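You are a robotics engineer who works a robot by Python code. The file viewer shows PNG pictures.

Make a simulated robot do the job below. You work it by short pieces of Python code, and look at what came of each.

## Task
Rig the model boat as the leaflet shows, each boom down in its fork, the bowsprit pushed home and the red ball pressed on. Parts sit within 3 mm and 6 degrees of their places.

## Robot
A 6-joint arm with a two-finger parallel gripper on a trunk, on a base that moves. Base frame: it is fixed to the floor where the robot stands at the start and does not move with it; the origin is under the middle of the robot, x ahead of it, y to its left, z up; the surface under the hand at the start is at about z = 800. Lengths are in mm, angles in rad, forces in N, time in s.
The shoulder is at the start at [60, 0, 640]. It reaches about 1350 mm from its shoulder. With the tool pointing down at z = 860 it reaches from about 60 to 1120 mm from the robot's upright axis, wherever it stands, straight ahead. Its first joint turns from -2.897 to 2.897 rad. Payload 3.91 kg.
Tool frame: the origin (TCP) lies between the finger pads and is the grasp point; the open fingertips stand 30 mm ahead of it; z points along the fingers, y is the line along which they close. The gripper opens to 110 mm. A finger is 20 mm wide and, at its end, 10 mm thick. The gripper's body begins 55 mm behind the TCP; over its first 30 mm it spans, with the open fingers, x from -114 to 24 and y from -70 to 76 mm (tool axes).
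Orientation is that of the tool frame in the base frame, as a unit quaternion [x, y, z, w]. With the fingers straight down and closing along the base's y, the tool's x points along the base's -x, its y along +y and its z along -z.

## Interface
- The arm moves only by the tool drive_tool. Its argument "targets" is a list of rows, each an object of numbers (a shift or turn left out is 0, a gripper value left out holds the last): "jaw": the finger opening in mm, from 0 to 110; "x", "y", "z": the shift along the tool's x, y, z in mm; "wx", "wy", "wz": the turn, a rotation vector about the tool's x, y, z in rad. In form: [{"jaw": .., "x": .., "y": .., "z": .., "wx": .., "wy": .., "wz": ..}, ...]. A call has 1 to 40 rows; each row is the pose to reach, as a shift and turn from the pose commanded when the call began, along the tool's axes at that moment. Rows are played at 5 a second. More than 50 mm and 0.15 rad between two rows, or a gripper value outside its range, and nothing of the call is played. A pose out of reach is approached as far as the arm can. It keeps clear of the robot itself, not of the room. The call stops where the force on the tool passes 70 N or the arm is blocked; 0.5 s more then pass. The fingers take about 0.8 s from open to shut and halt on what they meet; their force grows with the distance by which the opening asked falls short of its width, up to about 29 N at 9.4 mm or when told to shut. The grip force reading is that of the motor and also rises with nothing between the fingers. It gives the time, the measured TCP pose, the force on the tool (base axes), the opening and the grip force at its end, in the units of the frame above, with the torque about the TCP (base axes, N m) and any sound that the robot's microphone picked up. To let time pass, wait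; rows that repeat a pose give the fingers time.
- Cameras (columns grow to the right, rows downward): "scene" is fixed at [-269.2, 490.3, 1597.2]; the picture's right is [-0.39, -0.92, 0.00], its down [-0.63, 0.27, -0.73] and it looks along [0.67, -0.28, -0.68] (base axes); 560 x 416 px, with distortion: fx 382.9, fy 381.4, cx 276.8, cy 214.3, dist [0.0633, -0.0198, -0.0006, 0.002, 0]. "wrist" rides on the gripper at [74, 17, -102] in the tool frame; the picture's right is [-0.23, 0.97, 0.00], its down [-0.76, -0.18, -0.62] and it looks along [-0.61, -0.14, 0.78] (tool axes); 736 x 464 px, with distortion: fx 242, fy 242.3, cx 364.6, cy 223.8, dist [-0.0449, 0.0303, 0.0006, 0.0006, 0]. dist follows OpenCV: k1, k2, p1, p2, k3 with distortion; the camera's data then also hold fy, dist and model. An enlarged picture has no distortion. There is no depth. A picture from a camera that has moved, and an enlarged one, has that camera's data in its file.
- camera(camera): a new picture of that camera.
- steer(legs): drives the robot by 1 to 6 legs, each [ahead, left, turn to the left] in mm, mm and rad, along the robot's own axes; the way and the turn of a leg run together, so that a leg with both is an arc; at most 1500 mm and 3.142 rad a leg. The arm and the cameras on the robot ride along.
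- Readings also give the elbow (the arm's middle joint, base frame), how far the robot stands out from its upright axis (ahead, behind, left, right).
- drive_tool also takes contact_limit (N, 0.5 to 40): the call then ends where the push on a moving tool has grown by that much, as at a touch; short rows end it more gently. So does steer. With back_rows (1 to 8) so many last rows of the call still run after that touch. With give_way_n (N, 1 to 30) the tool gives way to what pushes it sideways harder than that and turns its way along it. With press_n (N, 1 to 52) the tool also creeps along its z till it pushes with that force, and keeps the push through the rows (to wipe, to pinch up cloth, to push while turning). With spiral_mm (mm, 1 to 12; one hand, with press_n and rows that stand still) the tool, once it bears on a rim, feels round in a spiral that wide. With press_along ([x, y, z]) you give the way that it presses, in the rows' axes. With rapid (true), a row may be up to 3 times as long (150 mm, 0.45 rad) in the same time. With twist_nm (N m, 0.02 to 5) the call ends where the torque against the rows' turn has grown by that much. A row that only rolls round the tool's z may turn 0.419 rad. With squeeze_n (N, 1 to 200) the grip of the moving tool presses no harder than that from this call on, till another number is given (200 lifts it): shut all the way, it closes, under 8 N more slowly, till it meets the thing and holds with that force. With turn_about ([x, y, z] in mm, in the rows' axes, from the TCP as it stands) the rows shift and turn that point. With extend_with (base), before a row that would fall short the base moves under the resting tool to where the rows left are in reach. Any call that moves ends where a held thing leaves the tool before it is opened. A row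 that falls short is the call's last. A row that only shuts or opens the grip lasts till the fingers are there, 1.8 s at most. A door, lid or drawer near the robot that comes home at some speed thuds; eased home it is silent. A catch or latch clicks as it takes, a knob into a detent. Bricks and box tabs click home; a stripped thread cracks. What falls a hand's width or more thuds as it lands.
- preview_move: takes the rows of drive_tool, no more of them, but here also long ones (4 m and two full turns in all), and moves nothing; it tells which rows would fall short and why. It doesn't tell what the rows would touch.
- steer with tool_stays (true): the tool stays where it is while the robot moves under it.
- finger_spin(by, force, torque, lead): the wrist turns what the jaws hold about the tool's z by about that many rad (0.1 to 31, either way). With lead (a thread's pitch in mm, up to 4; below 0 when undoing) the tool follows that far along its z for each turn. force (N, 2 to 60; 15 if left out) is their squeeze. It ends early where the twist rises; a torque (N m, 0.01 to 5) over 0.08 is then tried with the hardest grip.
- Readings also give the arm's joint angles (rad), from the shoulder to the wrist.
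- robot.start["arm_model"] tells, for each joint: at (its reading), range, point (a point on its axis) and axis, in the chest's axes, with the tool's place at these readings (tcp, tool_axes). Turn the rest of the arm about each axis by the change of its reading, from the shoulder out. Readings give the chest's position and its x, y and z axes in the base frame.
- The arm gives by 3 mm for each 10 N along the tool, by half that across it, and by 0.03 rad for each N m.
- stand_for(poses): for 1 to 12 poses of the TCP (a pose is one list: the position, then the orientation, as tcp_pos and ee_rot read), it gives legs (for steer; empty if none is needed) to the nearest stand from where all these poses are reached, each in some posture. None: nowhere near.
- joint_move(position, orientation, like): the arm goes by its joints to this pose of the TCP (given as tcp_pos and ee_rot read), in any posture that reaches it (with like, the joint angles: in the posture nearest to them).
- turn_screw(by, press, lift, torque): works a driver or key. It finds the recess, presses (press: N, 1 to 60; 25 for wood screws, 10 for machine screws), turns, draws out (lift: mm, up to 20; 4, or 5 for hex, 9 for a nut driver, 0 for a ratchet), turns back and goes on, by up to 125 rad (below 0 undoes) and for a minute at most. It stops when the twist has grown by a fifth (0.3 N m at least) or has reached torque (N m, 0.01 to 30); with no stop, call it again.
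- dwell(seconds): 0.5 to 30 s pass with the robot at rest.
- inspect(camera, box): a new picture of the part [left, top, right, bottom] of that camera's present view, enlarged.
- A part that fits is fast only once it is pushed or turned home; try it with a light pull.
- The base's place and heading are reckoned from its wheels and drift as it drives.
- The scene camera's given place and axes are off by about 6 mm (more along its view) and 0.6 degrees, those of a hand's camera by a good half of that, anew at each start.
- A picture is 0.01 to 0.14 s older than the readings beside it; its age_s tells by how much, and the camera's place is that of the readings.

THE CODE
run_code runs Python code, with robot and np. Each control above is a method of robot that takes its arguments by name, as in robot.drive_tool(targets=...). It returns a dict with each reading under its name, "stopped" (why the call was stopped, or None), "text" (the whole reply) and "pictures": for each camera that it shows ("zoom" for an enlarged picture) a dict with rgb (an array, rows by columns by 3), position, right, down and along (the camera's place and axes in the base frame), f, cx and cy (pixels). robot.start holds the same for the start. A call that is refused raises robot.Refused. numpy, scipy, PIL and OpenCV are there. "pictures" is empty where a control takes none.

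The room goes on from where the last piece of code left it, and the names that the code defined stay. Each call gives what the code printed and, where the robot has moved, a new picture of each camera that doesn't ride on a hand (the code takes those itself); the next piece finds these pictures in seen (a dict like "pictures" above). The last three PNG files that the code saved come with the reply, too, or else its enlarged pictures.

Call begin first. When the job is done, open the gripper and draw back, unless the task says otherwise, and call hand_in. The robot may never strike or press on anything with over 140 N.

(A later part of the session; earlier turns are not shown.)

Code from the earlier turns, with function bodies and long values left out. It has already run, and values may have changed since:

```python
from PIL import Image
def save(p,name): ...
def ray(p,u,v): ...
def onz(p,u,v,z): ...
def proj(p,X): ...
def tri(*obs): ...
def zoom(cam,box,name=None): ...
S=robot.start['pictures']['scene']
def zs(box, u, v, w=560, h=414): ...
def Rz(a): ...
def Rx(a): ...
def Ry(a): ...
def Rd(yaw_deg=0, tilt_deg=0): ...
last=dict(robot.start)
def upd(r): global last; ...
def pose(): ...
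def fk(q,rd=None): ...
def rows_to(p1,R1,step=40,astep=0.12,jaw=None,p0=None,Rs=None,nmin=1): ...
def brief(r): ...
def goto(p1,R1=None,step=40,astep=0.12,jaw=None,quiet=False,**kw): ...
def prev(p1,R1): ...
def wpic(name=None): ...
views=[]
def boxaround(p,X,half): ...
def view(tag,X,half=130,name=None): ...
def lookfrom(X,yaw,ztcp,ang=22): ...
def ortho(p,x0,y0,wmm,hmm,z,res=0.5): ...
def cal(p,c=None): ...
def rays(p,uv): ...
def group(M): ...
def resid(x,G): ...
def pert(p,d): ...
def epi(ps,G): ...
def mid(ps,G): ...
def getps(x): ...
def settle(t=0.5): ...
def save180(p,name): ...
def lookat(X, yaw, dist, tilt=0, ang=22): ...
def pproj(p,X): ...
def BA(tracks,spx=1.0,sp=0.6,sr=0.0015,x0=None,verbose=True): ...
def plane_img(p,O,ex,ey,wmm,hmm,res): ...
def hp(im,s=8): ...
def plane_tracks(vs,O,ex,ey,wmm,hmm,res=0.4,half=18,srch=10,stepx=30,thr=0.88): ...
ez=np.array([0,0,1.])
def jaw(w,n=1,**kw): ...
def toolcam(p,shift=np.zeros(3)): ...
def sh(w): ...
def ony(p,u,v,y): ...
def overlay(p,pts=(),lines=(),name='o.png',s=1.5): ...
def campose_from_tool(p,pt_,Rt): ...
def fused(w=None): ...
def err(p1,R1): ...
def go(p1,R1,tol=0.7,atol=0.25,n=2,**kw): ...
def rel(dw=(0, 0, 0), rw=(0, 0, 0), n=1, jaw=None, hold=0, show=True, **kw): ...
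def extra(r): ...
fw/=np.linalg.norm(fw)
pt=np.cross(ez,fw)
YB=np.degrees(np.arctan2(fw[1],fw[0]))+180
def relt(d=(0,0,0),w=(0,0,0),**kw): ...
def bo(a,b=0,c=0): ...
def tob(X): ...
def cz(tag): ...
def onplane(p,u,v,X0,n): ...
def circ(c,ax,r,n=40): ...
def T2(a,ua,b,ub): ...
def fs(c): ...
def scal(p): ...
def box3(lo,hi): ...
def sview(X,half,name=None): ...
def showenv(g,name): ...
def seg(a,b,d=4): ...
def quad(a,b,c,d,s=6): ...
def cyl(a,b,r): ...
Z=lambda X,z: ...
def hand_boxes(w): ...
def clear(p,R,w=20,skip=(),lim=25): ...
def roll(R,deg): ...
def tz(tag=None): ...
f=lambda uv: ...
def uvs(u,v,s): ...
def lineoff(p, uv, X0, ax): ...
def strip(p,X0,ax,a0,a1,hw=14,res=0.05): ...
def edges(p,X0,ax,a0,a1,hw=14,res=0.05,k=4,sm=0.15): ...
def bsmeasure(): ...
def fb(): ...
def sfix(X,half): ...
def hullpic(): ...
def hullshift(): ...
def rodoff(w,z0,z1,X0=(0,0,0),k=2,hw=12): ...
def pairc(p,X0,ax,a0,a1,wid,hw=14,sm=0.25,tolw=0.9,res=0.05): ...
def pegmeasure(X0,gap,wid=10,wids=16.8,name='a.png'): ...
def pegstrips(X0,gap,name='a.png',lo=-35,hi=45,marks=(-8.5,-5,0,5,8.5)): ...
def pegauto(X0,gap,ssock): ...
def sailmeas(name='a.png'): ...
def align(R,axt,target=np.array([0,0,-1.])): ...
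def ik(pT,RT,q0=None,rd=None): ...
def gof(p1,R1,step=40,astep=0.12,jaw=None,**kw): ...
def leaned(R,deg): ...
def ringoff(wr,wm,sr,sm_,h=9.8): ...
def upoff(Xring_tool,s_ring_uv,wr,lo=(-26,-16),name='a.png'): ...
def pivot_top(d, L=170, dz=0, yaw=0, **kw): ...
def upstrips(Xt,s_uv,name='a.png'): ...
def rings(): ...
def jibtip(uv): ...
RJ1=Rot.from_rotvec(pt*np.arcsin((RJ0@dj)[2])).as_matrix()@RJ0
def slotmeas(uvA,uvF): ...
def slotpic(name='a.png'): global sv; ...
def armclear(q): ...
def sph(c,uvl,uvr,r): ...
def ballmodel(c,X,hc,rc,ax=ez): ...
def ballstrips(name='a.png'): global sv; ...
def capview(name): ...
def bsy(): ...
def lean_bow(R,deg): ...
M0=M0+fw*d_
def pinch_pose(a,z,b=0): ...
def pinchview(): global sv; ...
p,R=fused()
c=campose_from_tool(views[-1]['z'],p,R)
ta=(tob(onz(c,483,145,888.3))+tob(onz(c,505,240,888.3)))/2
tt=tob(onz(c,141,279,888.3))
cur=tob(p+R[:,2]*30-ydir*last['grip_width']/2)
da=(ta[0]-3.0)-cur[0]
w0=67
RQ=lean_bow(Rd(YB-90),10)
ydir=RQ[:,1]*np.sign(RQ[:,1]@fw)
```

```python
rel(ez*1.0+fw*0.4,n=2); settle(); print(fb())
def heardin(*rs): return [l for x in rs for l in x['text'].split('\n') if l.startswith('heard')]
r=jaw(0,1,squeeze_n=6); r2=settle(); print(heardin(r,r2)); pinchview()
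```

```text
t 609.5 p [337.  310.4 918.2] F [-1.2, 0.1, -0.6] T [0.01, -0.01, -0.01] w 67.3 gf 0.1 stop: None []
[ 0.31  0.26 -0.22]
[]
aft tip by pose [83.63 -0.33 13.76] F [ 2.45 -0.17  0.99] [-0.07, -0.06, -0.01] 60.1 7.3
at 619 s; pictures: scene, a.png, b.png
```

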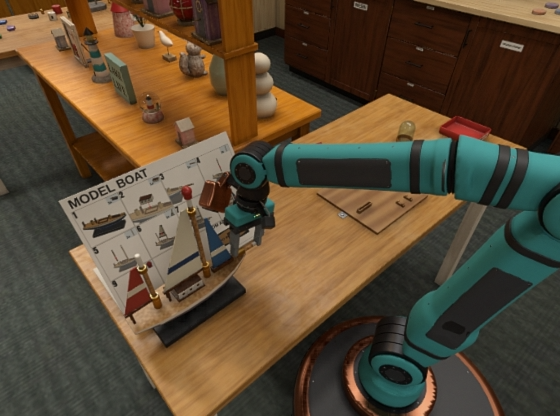

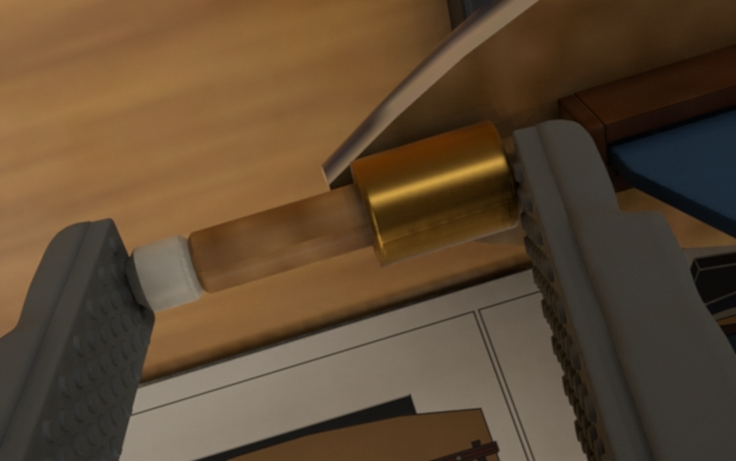

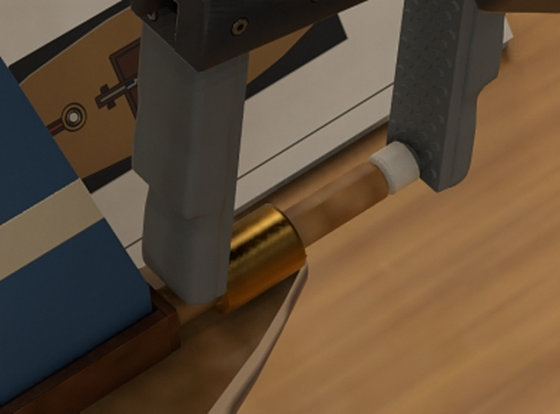

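```python
for sq in (12,17,23):
    r=jaw(0,3,squeeze_n=sq); r2=settle(1.0); print(sq,heardin(r,r2),last['grip_width'],last['finger_force'],fb())
    if heardin(r,r2) or last['grip_width']<56: break
pinchview()
```

```text
12 [] 60.0 11.3 [ 2.11 -0.58 -0.73]
17 [] 60.2 16.6 [ 2.08 -0.62  0.02]
23 [] 59.8 22.6 [ 1.88 -0.78 -0.36]
aft tip by pose [84.21 -0.03 14.07] F [ 1.88 -0.78 -0.36] [-0.24, -0.1, 0.01] 59.8 22.6
at 630 s; pictures: scene, a.png, b.png
```

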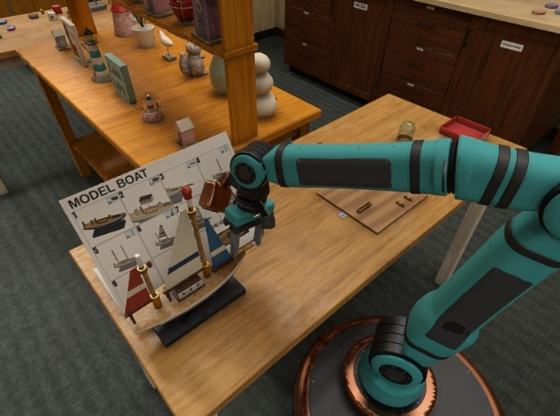

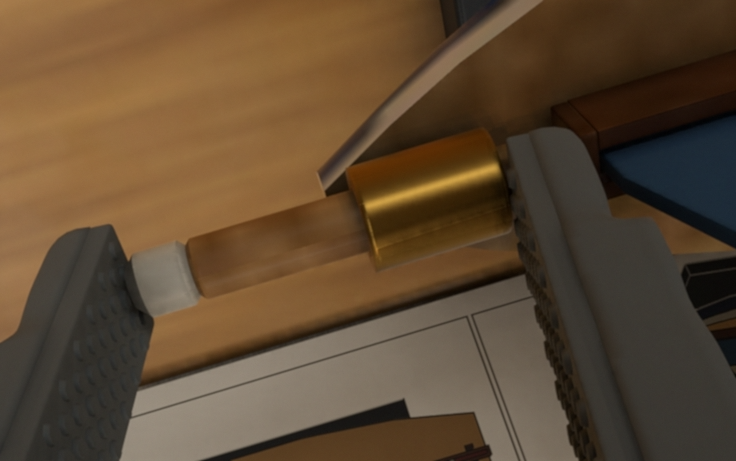

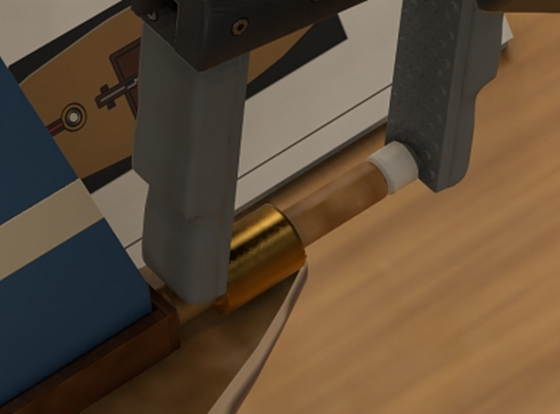

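```python
r=upd(robot.drive_tool(targets=[dict(jaw=66.)]*3)); settle(); print(last['grip_width'],fb())
r=rel(ez*12+fw*0.5,n=6,contact_limit=2); extra(r)
r=rel(ez*40+fw*25,n=5,contact_limit=3); settle()
view('chk1',bo(100,0,10),half=80,name='a.png')
rel(ez*50+fw*70-pt*40,n=4); settle()
sview(bo(95,0,8),20,'b.png'); sview(bo(-85,0,25),42,'c.png');
```

```text
66.0 [-0.05  0.3   0.24]
  t 634.9 p [338.3 309.7 931.1] F [0.5, -0.2, -0.1] T [-0.01, -0.02, 0.05] w 66.0 gf 0.0 stop: None []
  t 637.1 p [346.9 282.5 971.4] F [-0.2, -0.4, 0.0] T [0.04, 0.03, 0.01] w 66.0 gf 0.1 stop: None []
  t 638.9 p [ 327.5  203.  1021. ] F [0.4, -0.2, -0.3] T [0.02, 0.03, 0.01] w 66.0 gf 0.0 stop: None []
at 639 s; pictures: scene, a.png, b.png, c.png
```

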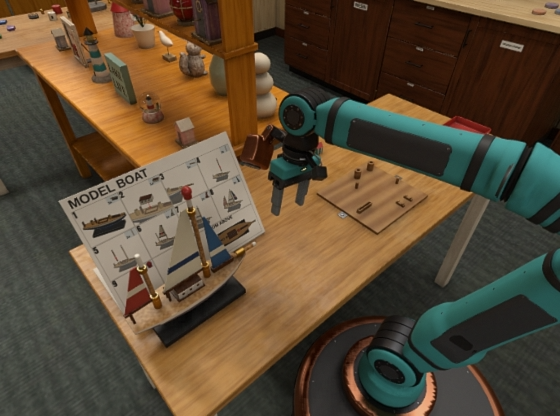

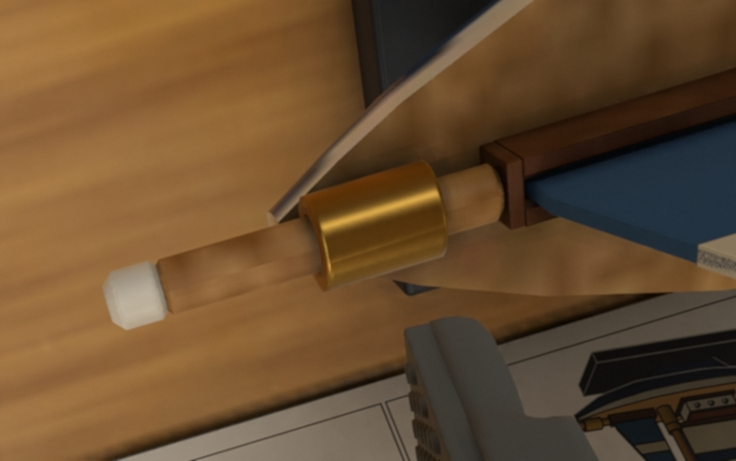

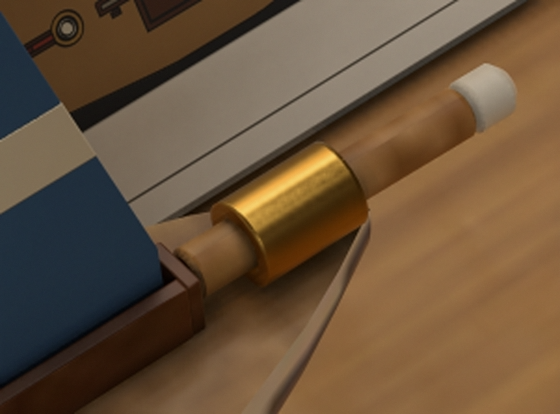

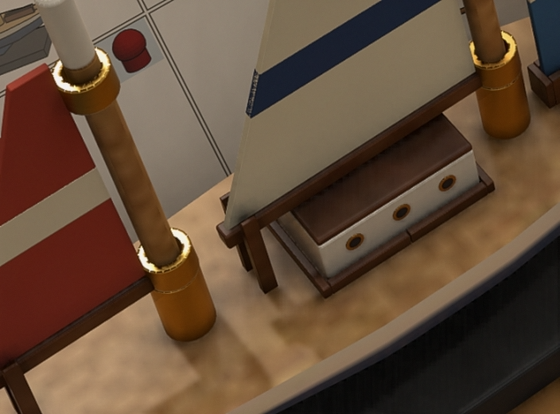

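```python
RV_=Rd(YB-90,25); pv=Z(bo(-50,-135),1075); print(clear(pv,RV_,110,lim=90),ik(pv,RV_,[-1.3,-0.3,0,2,0,1.7,0.9])[0])
gof(Z(bo(170,-150),1090),RV_,step=30,jaw=110)
gof(pv,RV_,step=30); settle()
view('side',bo(-30,0,110),half=190,name='a.png'); zf=zoom('wrist',boxaround(views[-1]['w'],bo(-150,0,30),55),'b.png')
save180(views[-1]['z'],'a.png'); save180(zf,'b.png')
```

```text
([('tall', 'copper', 48.6), ('mainsail', 'copper', 87.8)], np.float64(1043.6)) [-1.53 -0.33  0.    1.9  -0.41  1.42  1.24]
at 645 s; pictures: scene, a.png, b.png
```

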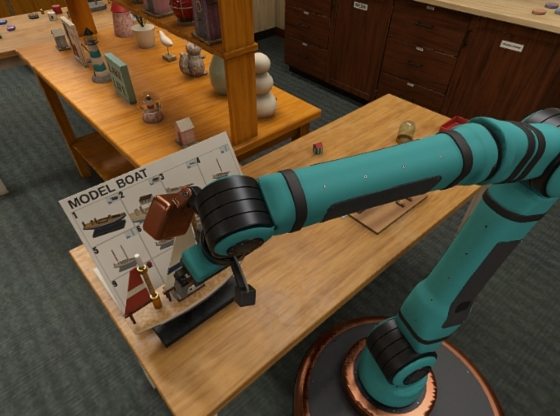

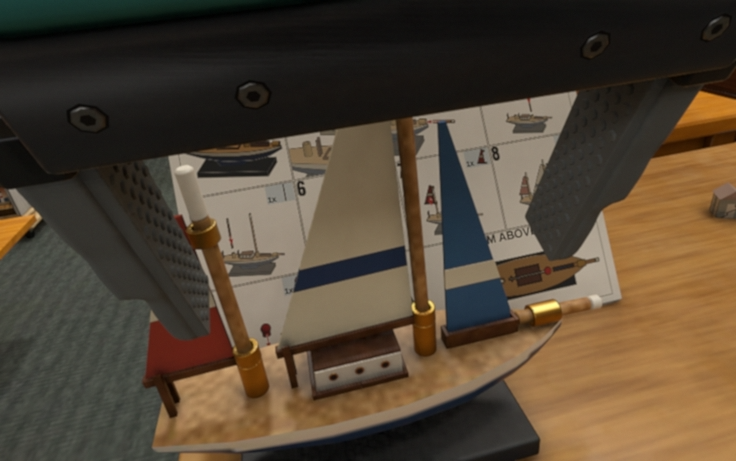

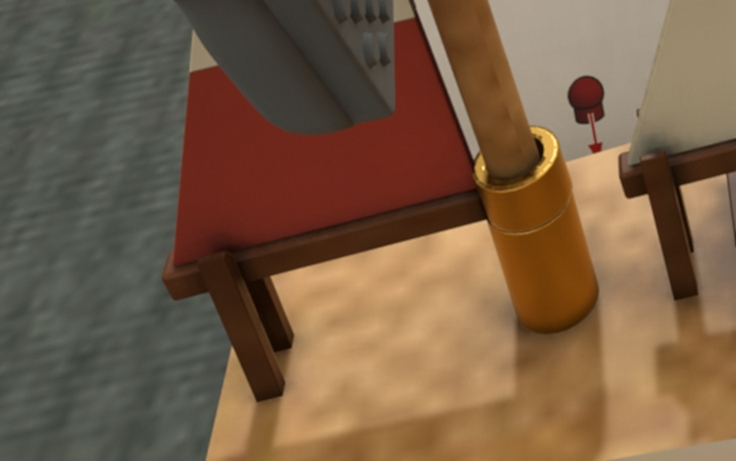

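```python
cs=cz('side'); H_,W_=cs['rgb'].shape[:2]; fl=lambda u,v:(W_-1-u,H_-1-v)
gof(Z(bo(120,-170),1130),RV_,step=30)
gof([430,-120,1170],Rd(10),step=30); settle(2.0); brief(last)
sf=sview(bo(-30,0,125),100,'a.png'); sview(bo(-4,0,240),22,'b.png')
print('jib tip on centre plane (wrist)',tob(onplane(cs,*fl(443,123),M0,pt)),'mizzen top',tob(onplane(cs,*fl(184,172),M0,pt)))
S2=robot.camera(camera='scene')['pictures']['scene']
a=np.asarray(S['rgb']).astype(np.uint8); b=np.asarray(S2['rgb']).astype(np.uint8)
Image.fromarray(np.hstack([a,b])).save('c.png')
```

```text
t 654.2 p [ 429.  -121.  1170.1] F [-0.8, 0.6, -0.6] T [-0.02, -0.03, 0.02] w 110.2 gf 0.1 stop: None []
jib tip on centre plane (wrist) [ 18.93   0.   169.88] mizzen top [-128.59   -0.    166.7 ]
at 654 s; pictures: scene, a.png, b.png, c.png
```

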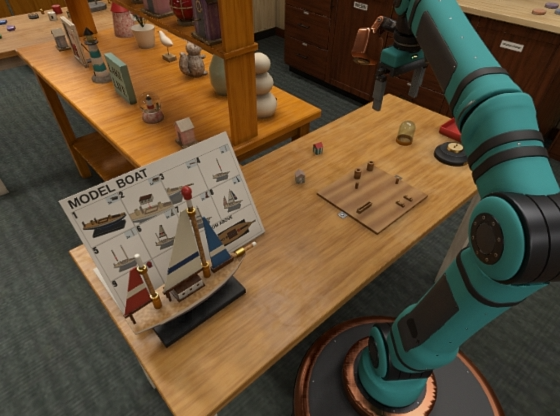

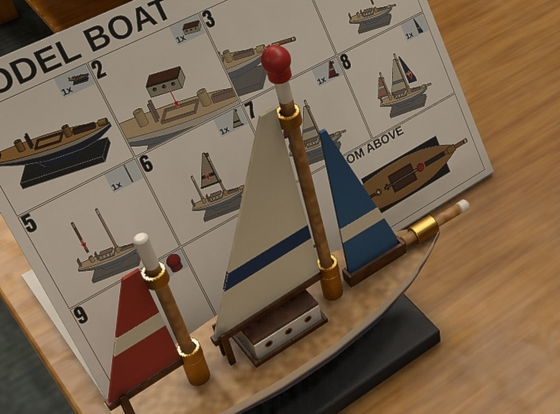

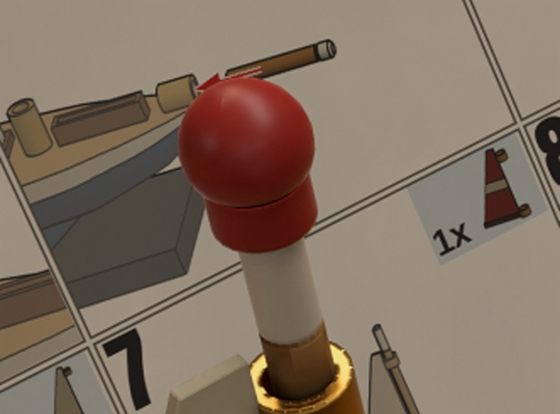

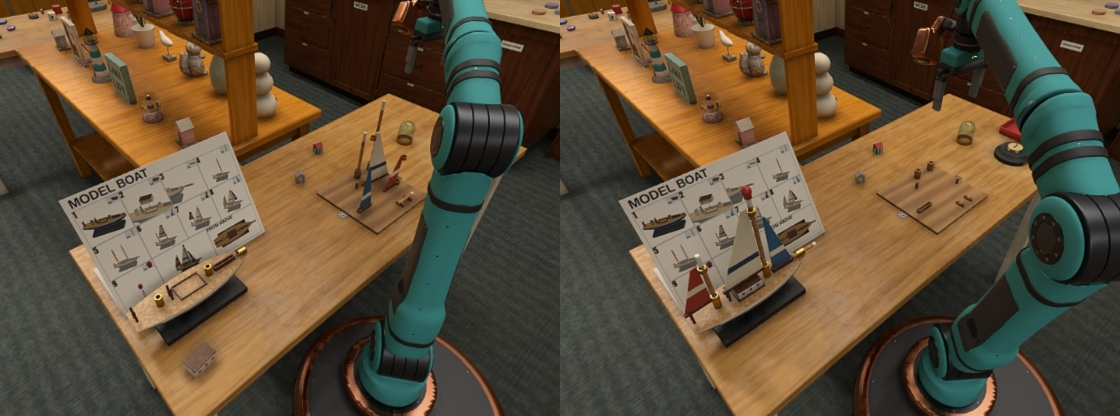

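```python
for n,uw,us,base in [('jib',(443,123),(322,130),(20.5,0)),('mizzen',(184,172),(140,239),(-124.1,0))]:
    X,e=tri((cs,*fl(*uw)),(sf,*us)); t=tob(X); print(n,t,e)
    for nm,c,uv in(('scene',sf,us),('wrist',cs,fl(*uw))):
        t=tob(onz(c,*uv,880.5+170.3)); print('  ',nm,t,'lean deg',np.degrees(np.arctan2(t[:2]-base,170)))
sview(bo(42,0,15),20,'a.png');
```

```text
jib [ 21.85   9.09 166.74] [0.36, 0.36]
   scene [ 19.75   5.65 170.3 ] lean deg [-0.25  1.9 ]
   wrist [ 18.48  -1.23 170.3 ] lean deg [-0.68 -0.41]
mizzen [-128.65    0.19  166.63] [0.02, 0.02]
   scene [-129.43   -3.36  170.3 ] lean deg [-1.8  -1.13]
   wrist [-126.21  -10.13  170.3 ] lean deg [-0.71 -3.41]
at 654 s; pictures: a.png
```

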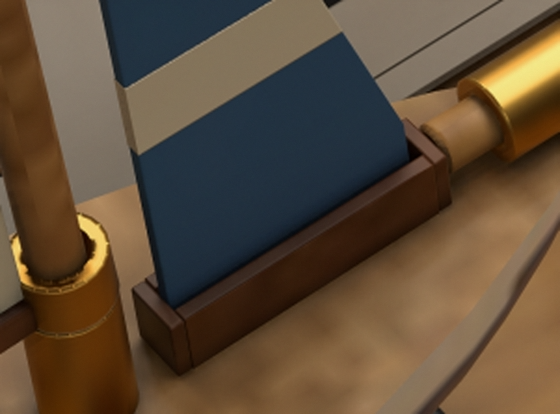

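```python
tipJ=bo(18+4,0,122); pj=tipJ-RJ1[:,2]*30
gof([420,100,1150],Rd(-35,-20),step=30,jaw=30)
gof(pj-RJ1[:,2]*130+fw*30,RJ1,step=30)
go(pj-RJ1[:,2]*55,RJ1,step=12,n=1,contact_limit=2)
view('j10',bo(22,0,130),half=90,name='a.png'); sv=sview(bo(25,0,150),30,'b.png')
```

```text
at [ 325.53  351.46 1066.91] err [-1.55 -1.45  0.44] [ 0.15 -0.16 -0.05] F [-0.1, 0.1, -0.21] w 30.5
at 664 s; pictures: scene, a.png, b.png
```

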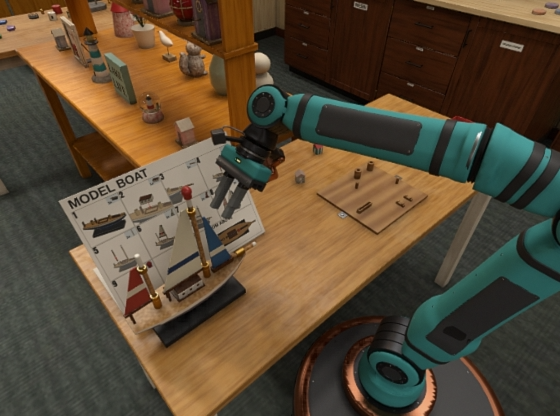

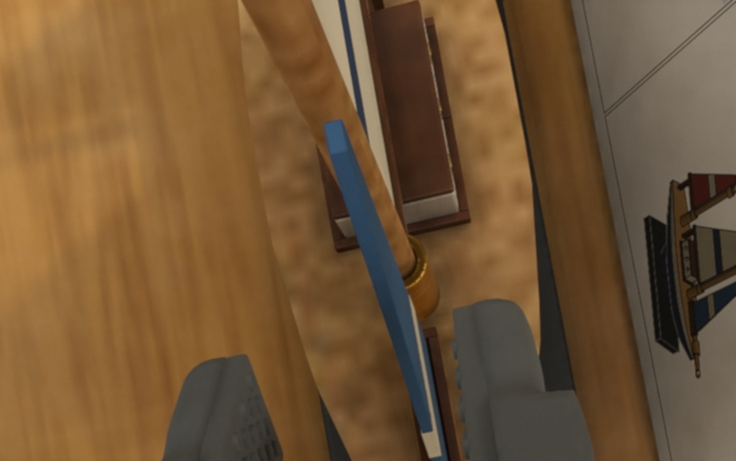

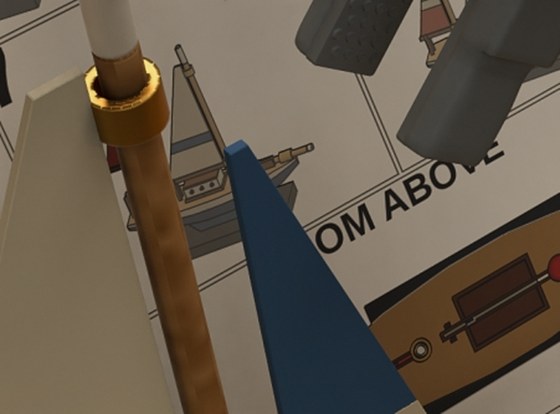

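```python
p,R=fused(); c=campose_from_tool(views[-1]['z'],p,R)
X,e=tri((c,337,137),(sv,236,146)); print(tob(X),e,tob(onz(c,337,137,1051)),'frame corners',tob(onz(c,336,252,883.8)),tob(onz(c,470,221,883.8)),'slot',tob(onz(c,436,327,893.5)))
```

```text
[ 19.94   5.67 169.78] [0.06, 0.06] [ 20.22   5.79 170.5 ] frame corners [-18.65 -22.42   3.3 ] [-18.73  22.31   3.3 ] slot [14.88  6.02 13.  ]
at 664 s; pictures: none, as the robot has not moved
```

```python
pj2=pj-RJ1[:,2]*5
gof(pj2-RJ1[:,2]*15,RJ1,step=6,contact_limit=1.5); settle()
e,a=err(pj2,RJ1); r=rel(e,a*0.5,n=5,contact_limit=1.5); settle()
for i in range(3):
    e,a=err(pj2,RJ1); print(e@fw,e@pt,e[2],a)
    if abs(e@pt)<0.6: break
    rel(pt*(e@pt)*0.6,n=1,show=False); settle()
r=upd(robot.drive_tool(targets=[dict(jaw=float(j)) for j in (24,19,15,11,8,5,2,0,0)],squeeze_n=10)); settle(); print(last['grip_width'],fb(),last['wrist_torque'])
for i in range(2):
    F=fb()
    if abs(F[1])<0.4: break
    rel(pt*np.clip(F[1]*0.6,-0.7,0.7),n=1,show=False); settle(); print(fb())
r=upd(robot.drive_tool(targets=[dict(jaw=float(j)) for j in (6,9,13,18,24,30,30)])); settle(1.0)
r=relt([0,0,-50],n=7,contact_limit=2); settle(1.0)
view('j11',bo(22,0,130),half=90,name='a.png'); sv=sview(bo(25,0,150),30,'b.png')
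```

```text
t 668.1 p [ 313.2  380.  1028. ] F [0.5, 0.7, 0.2] T [-0.03, -0.01, 0.02] w 30.5 gf 0.1 stop: None []
-0.3373057084137281 0.5653412041642875 0.8805226825847967 [-0.18  0.45  0.06]
2.5 [-0.35 -0.03  0.93] [0.01, 0.0, -0.01]
  t 676.5 p [ 324.3  347.7 1066.2] F [-0.1, -0.6, 0.5] T [0.03, -0.01, 0.01] w 29.7 gf 0.0 stop: None []
at 678 s; pictures: scene, a.png, b.png
```

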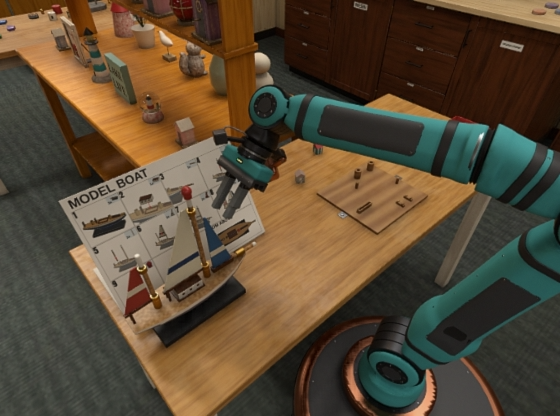

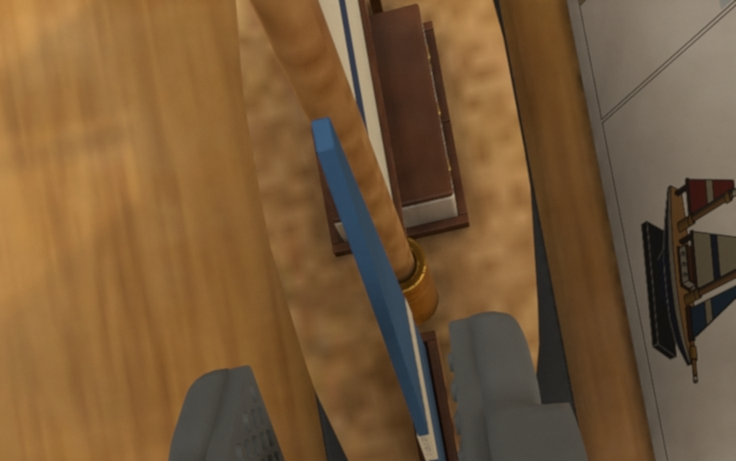

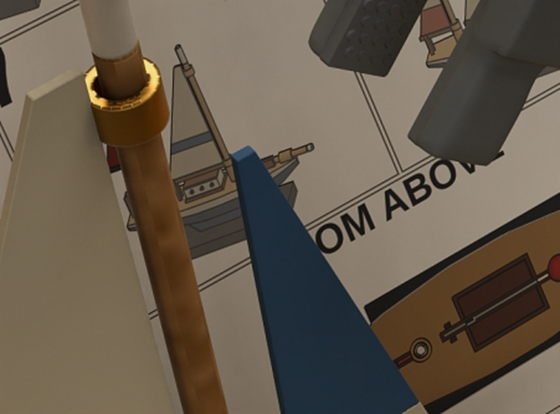

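```python
p,R=fused(); c=campose_from_tool(views[-1]['z'],p,R)
X,e=tri((c,323,135),(sv,243,152)); print(tob(X),e)
relt([0,0,-70],n=4); rel(fw*70+ez*30,n=3)
gof([430,-100,1170],Rd(0),step=30,jaw=110); settle(4.0); brief(last)
sview(bo(-30,0,125),100,'a.png'); sview(bo(70,0,15),30,'b.png'); sview(bo(-140,0,30),30,'c.png');
```

```text
[ 20.01   2.8  169.92] [0.02, 0.02]
  t 678.8 p [ 336.2  305.8 1121.2] F [-0.3, 0.4, 0.4] T [-0.05, 0.01, 0.02] w 29.7 gf 0.1 stop: None []
  t 680.0 p [ 360.1  239.5 1151. ] F [0.0, 0.7, -0.6] T [0.01, 0.0, 0.01] w 29.7 gf 0.1 stop: None []
  t 686.9 p [ 426.4 -101.2 1168.7] F [0.7, -0.7, 0.0] T [-0.02, -0.03, -0.01] w 109.8 gf 0.0 stop: None []
at 687 s; pictures: scene, a.png, b.png, c.png
```

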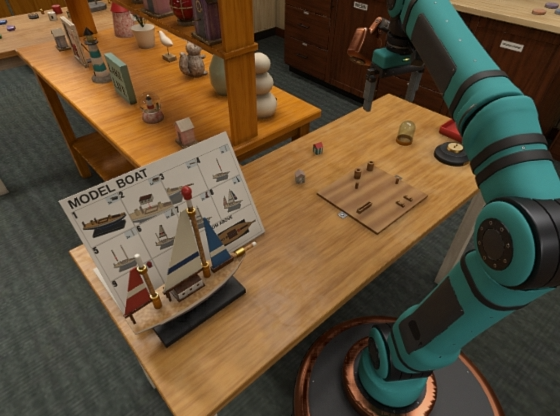

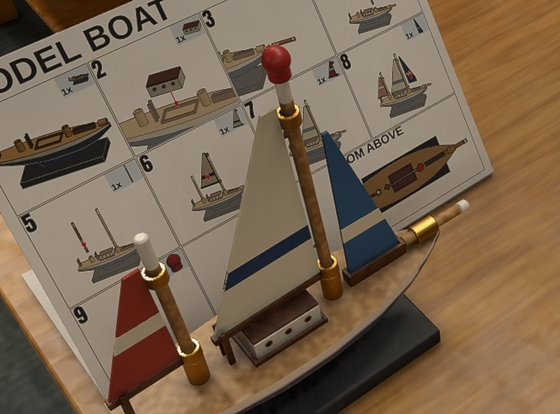

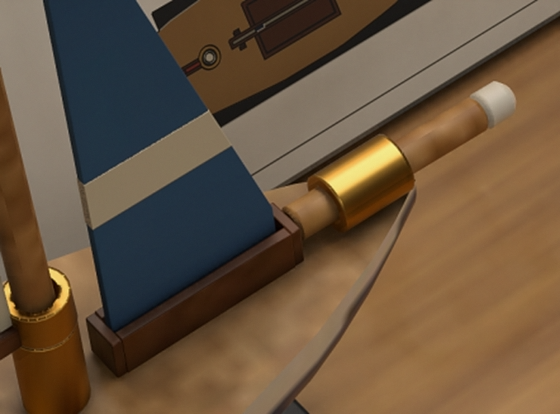

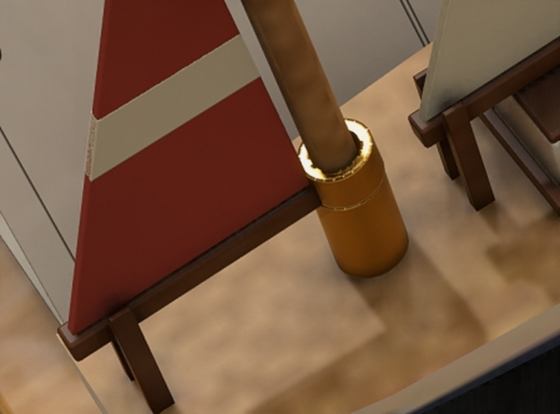

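Request:
hand_in()

```text
Handed in.
```

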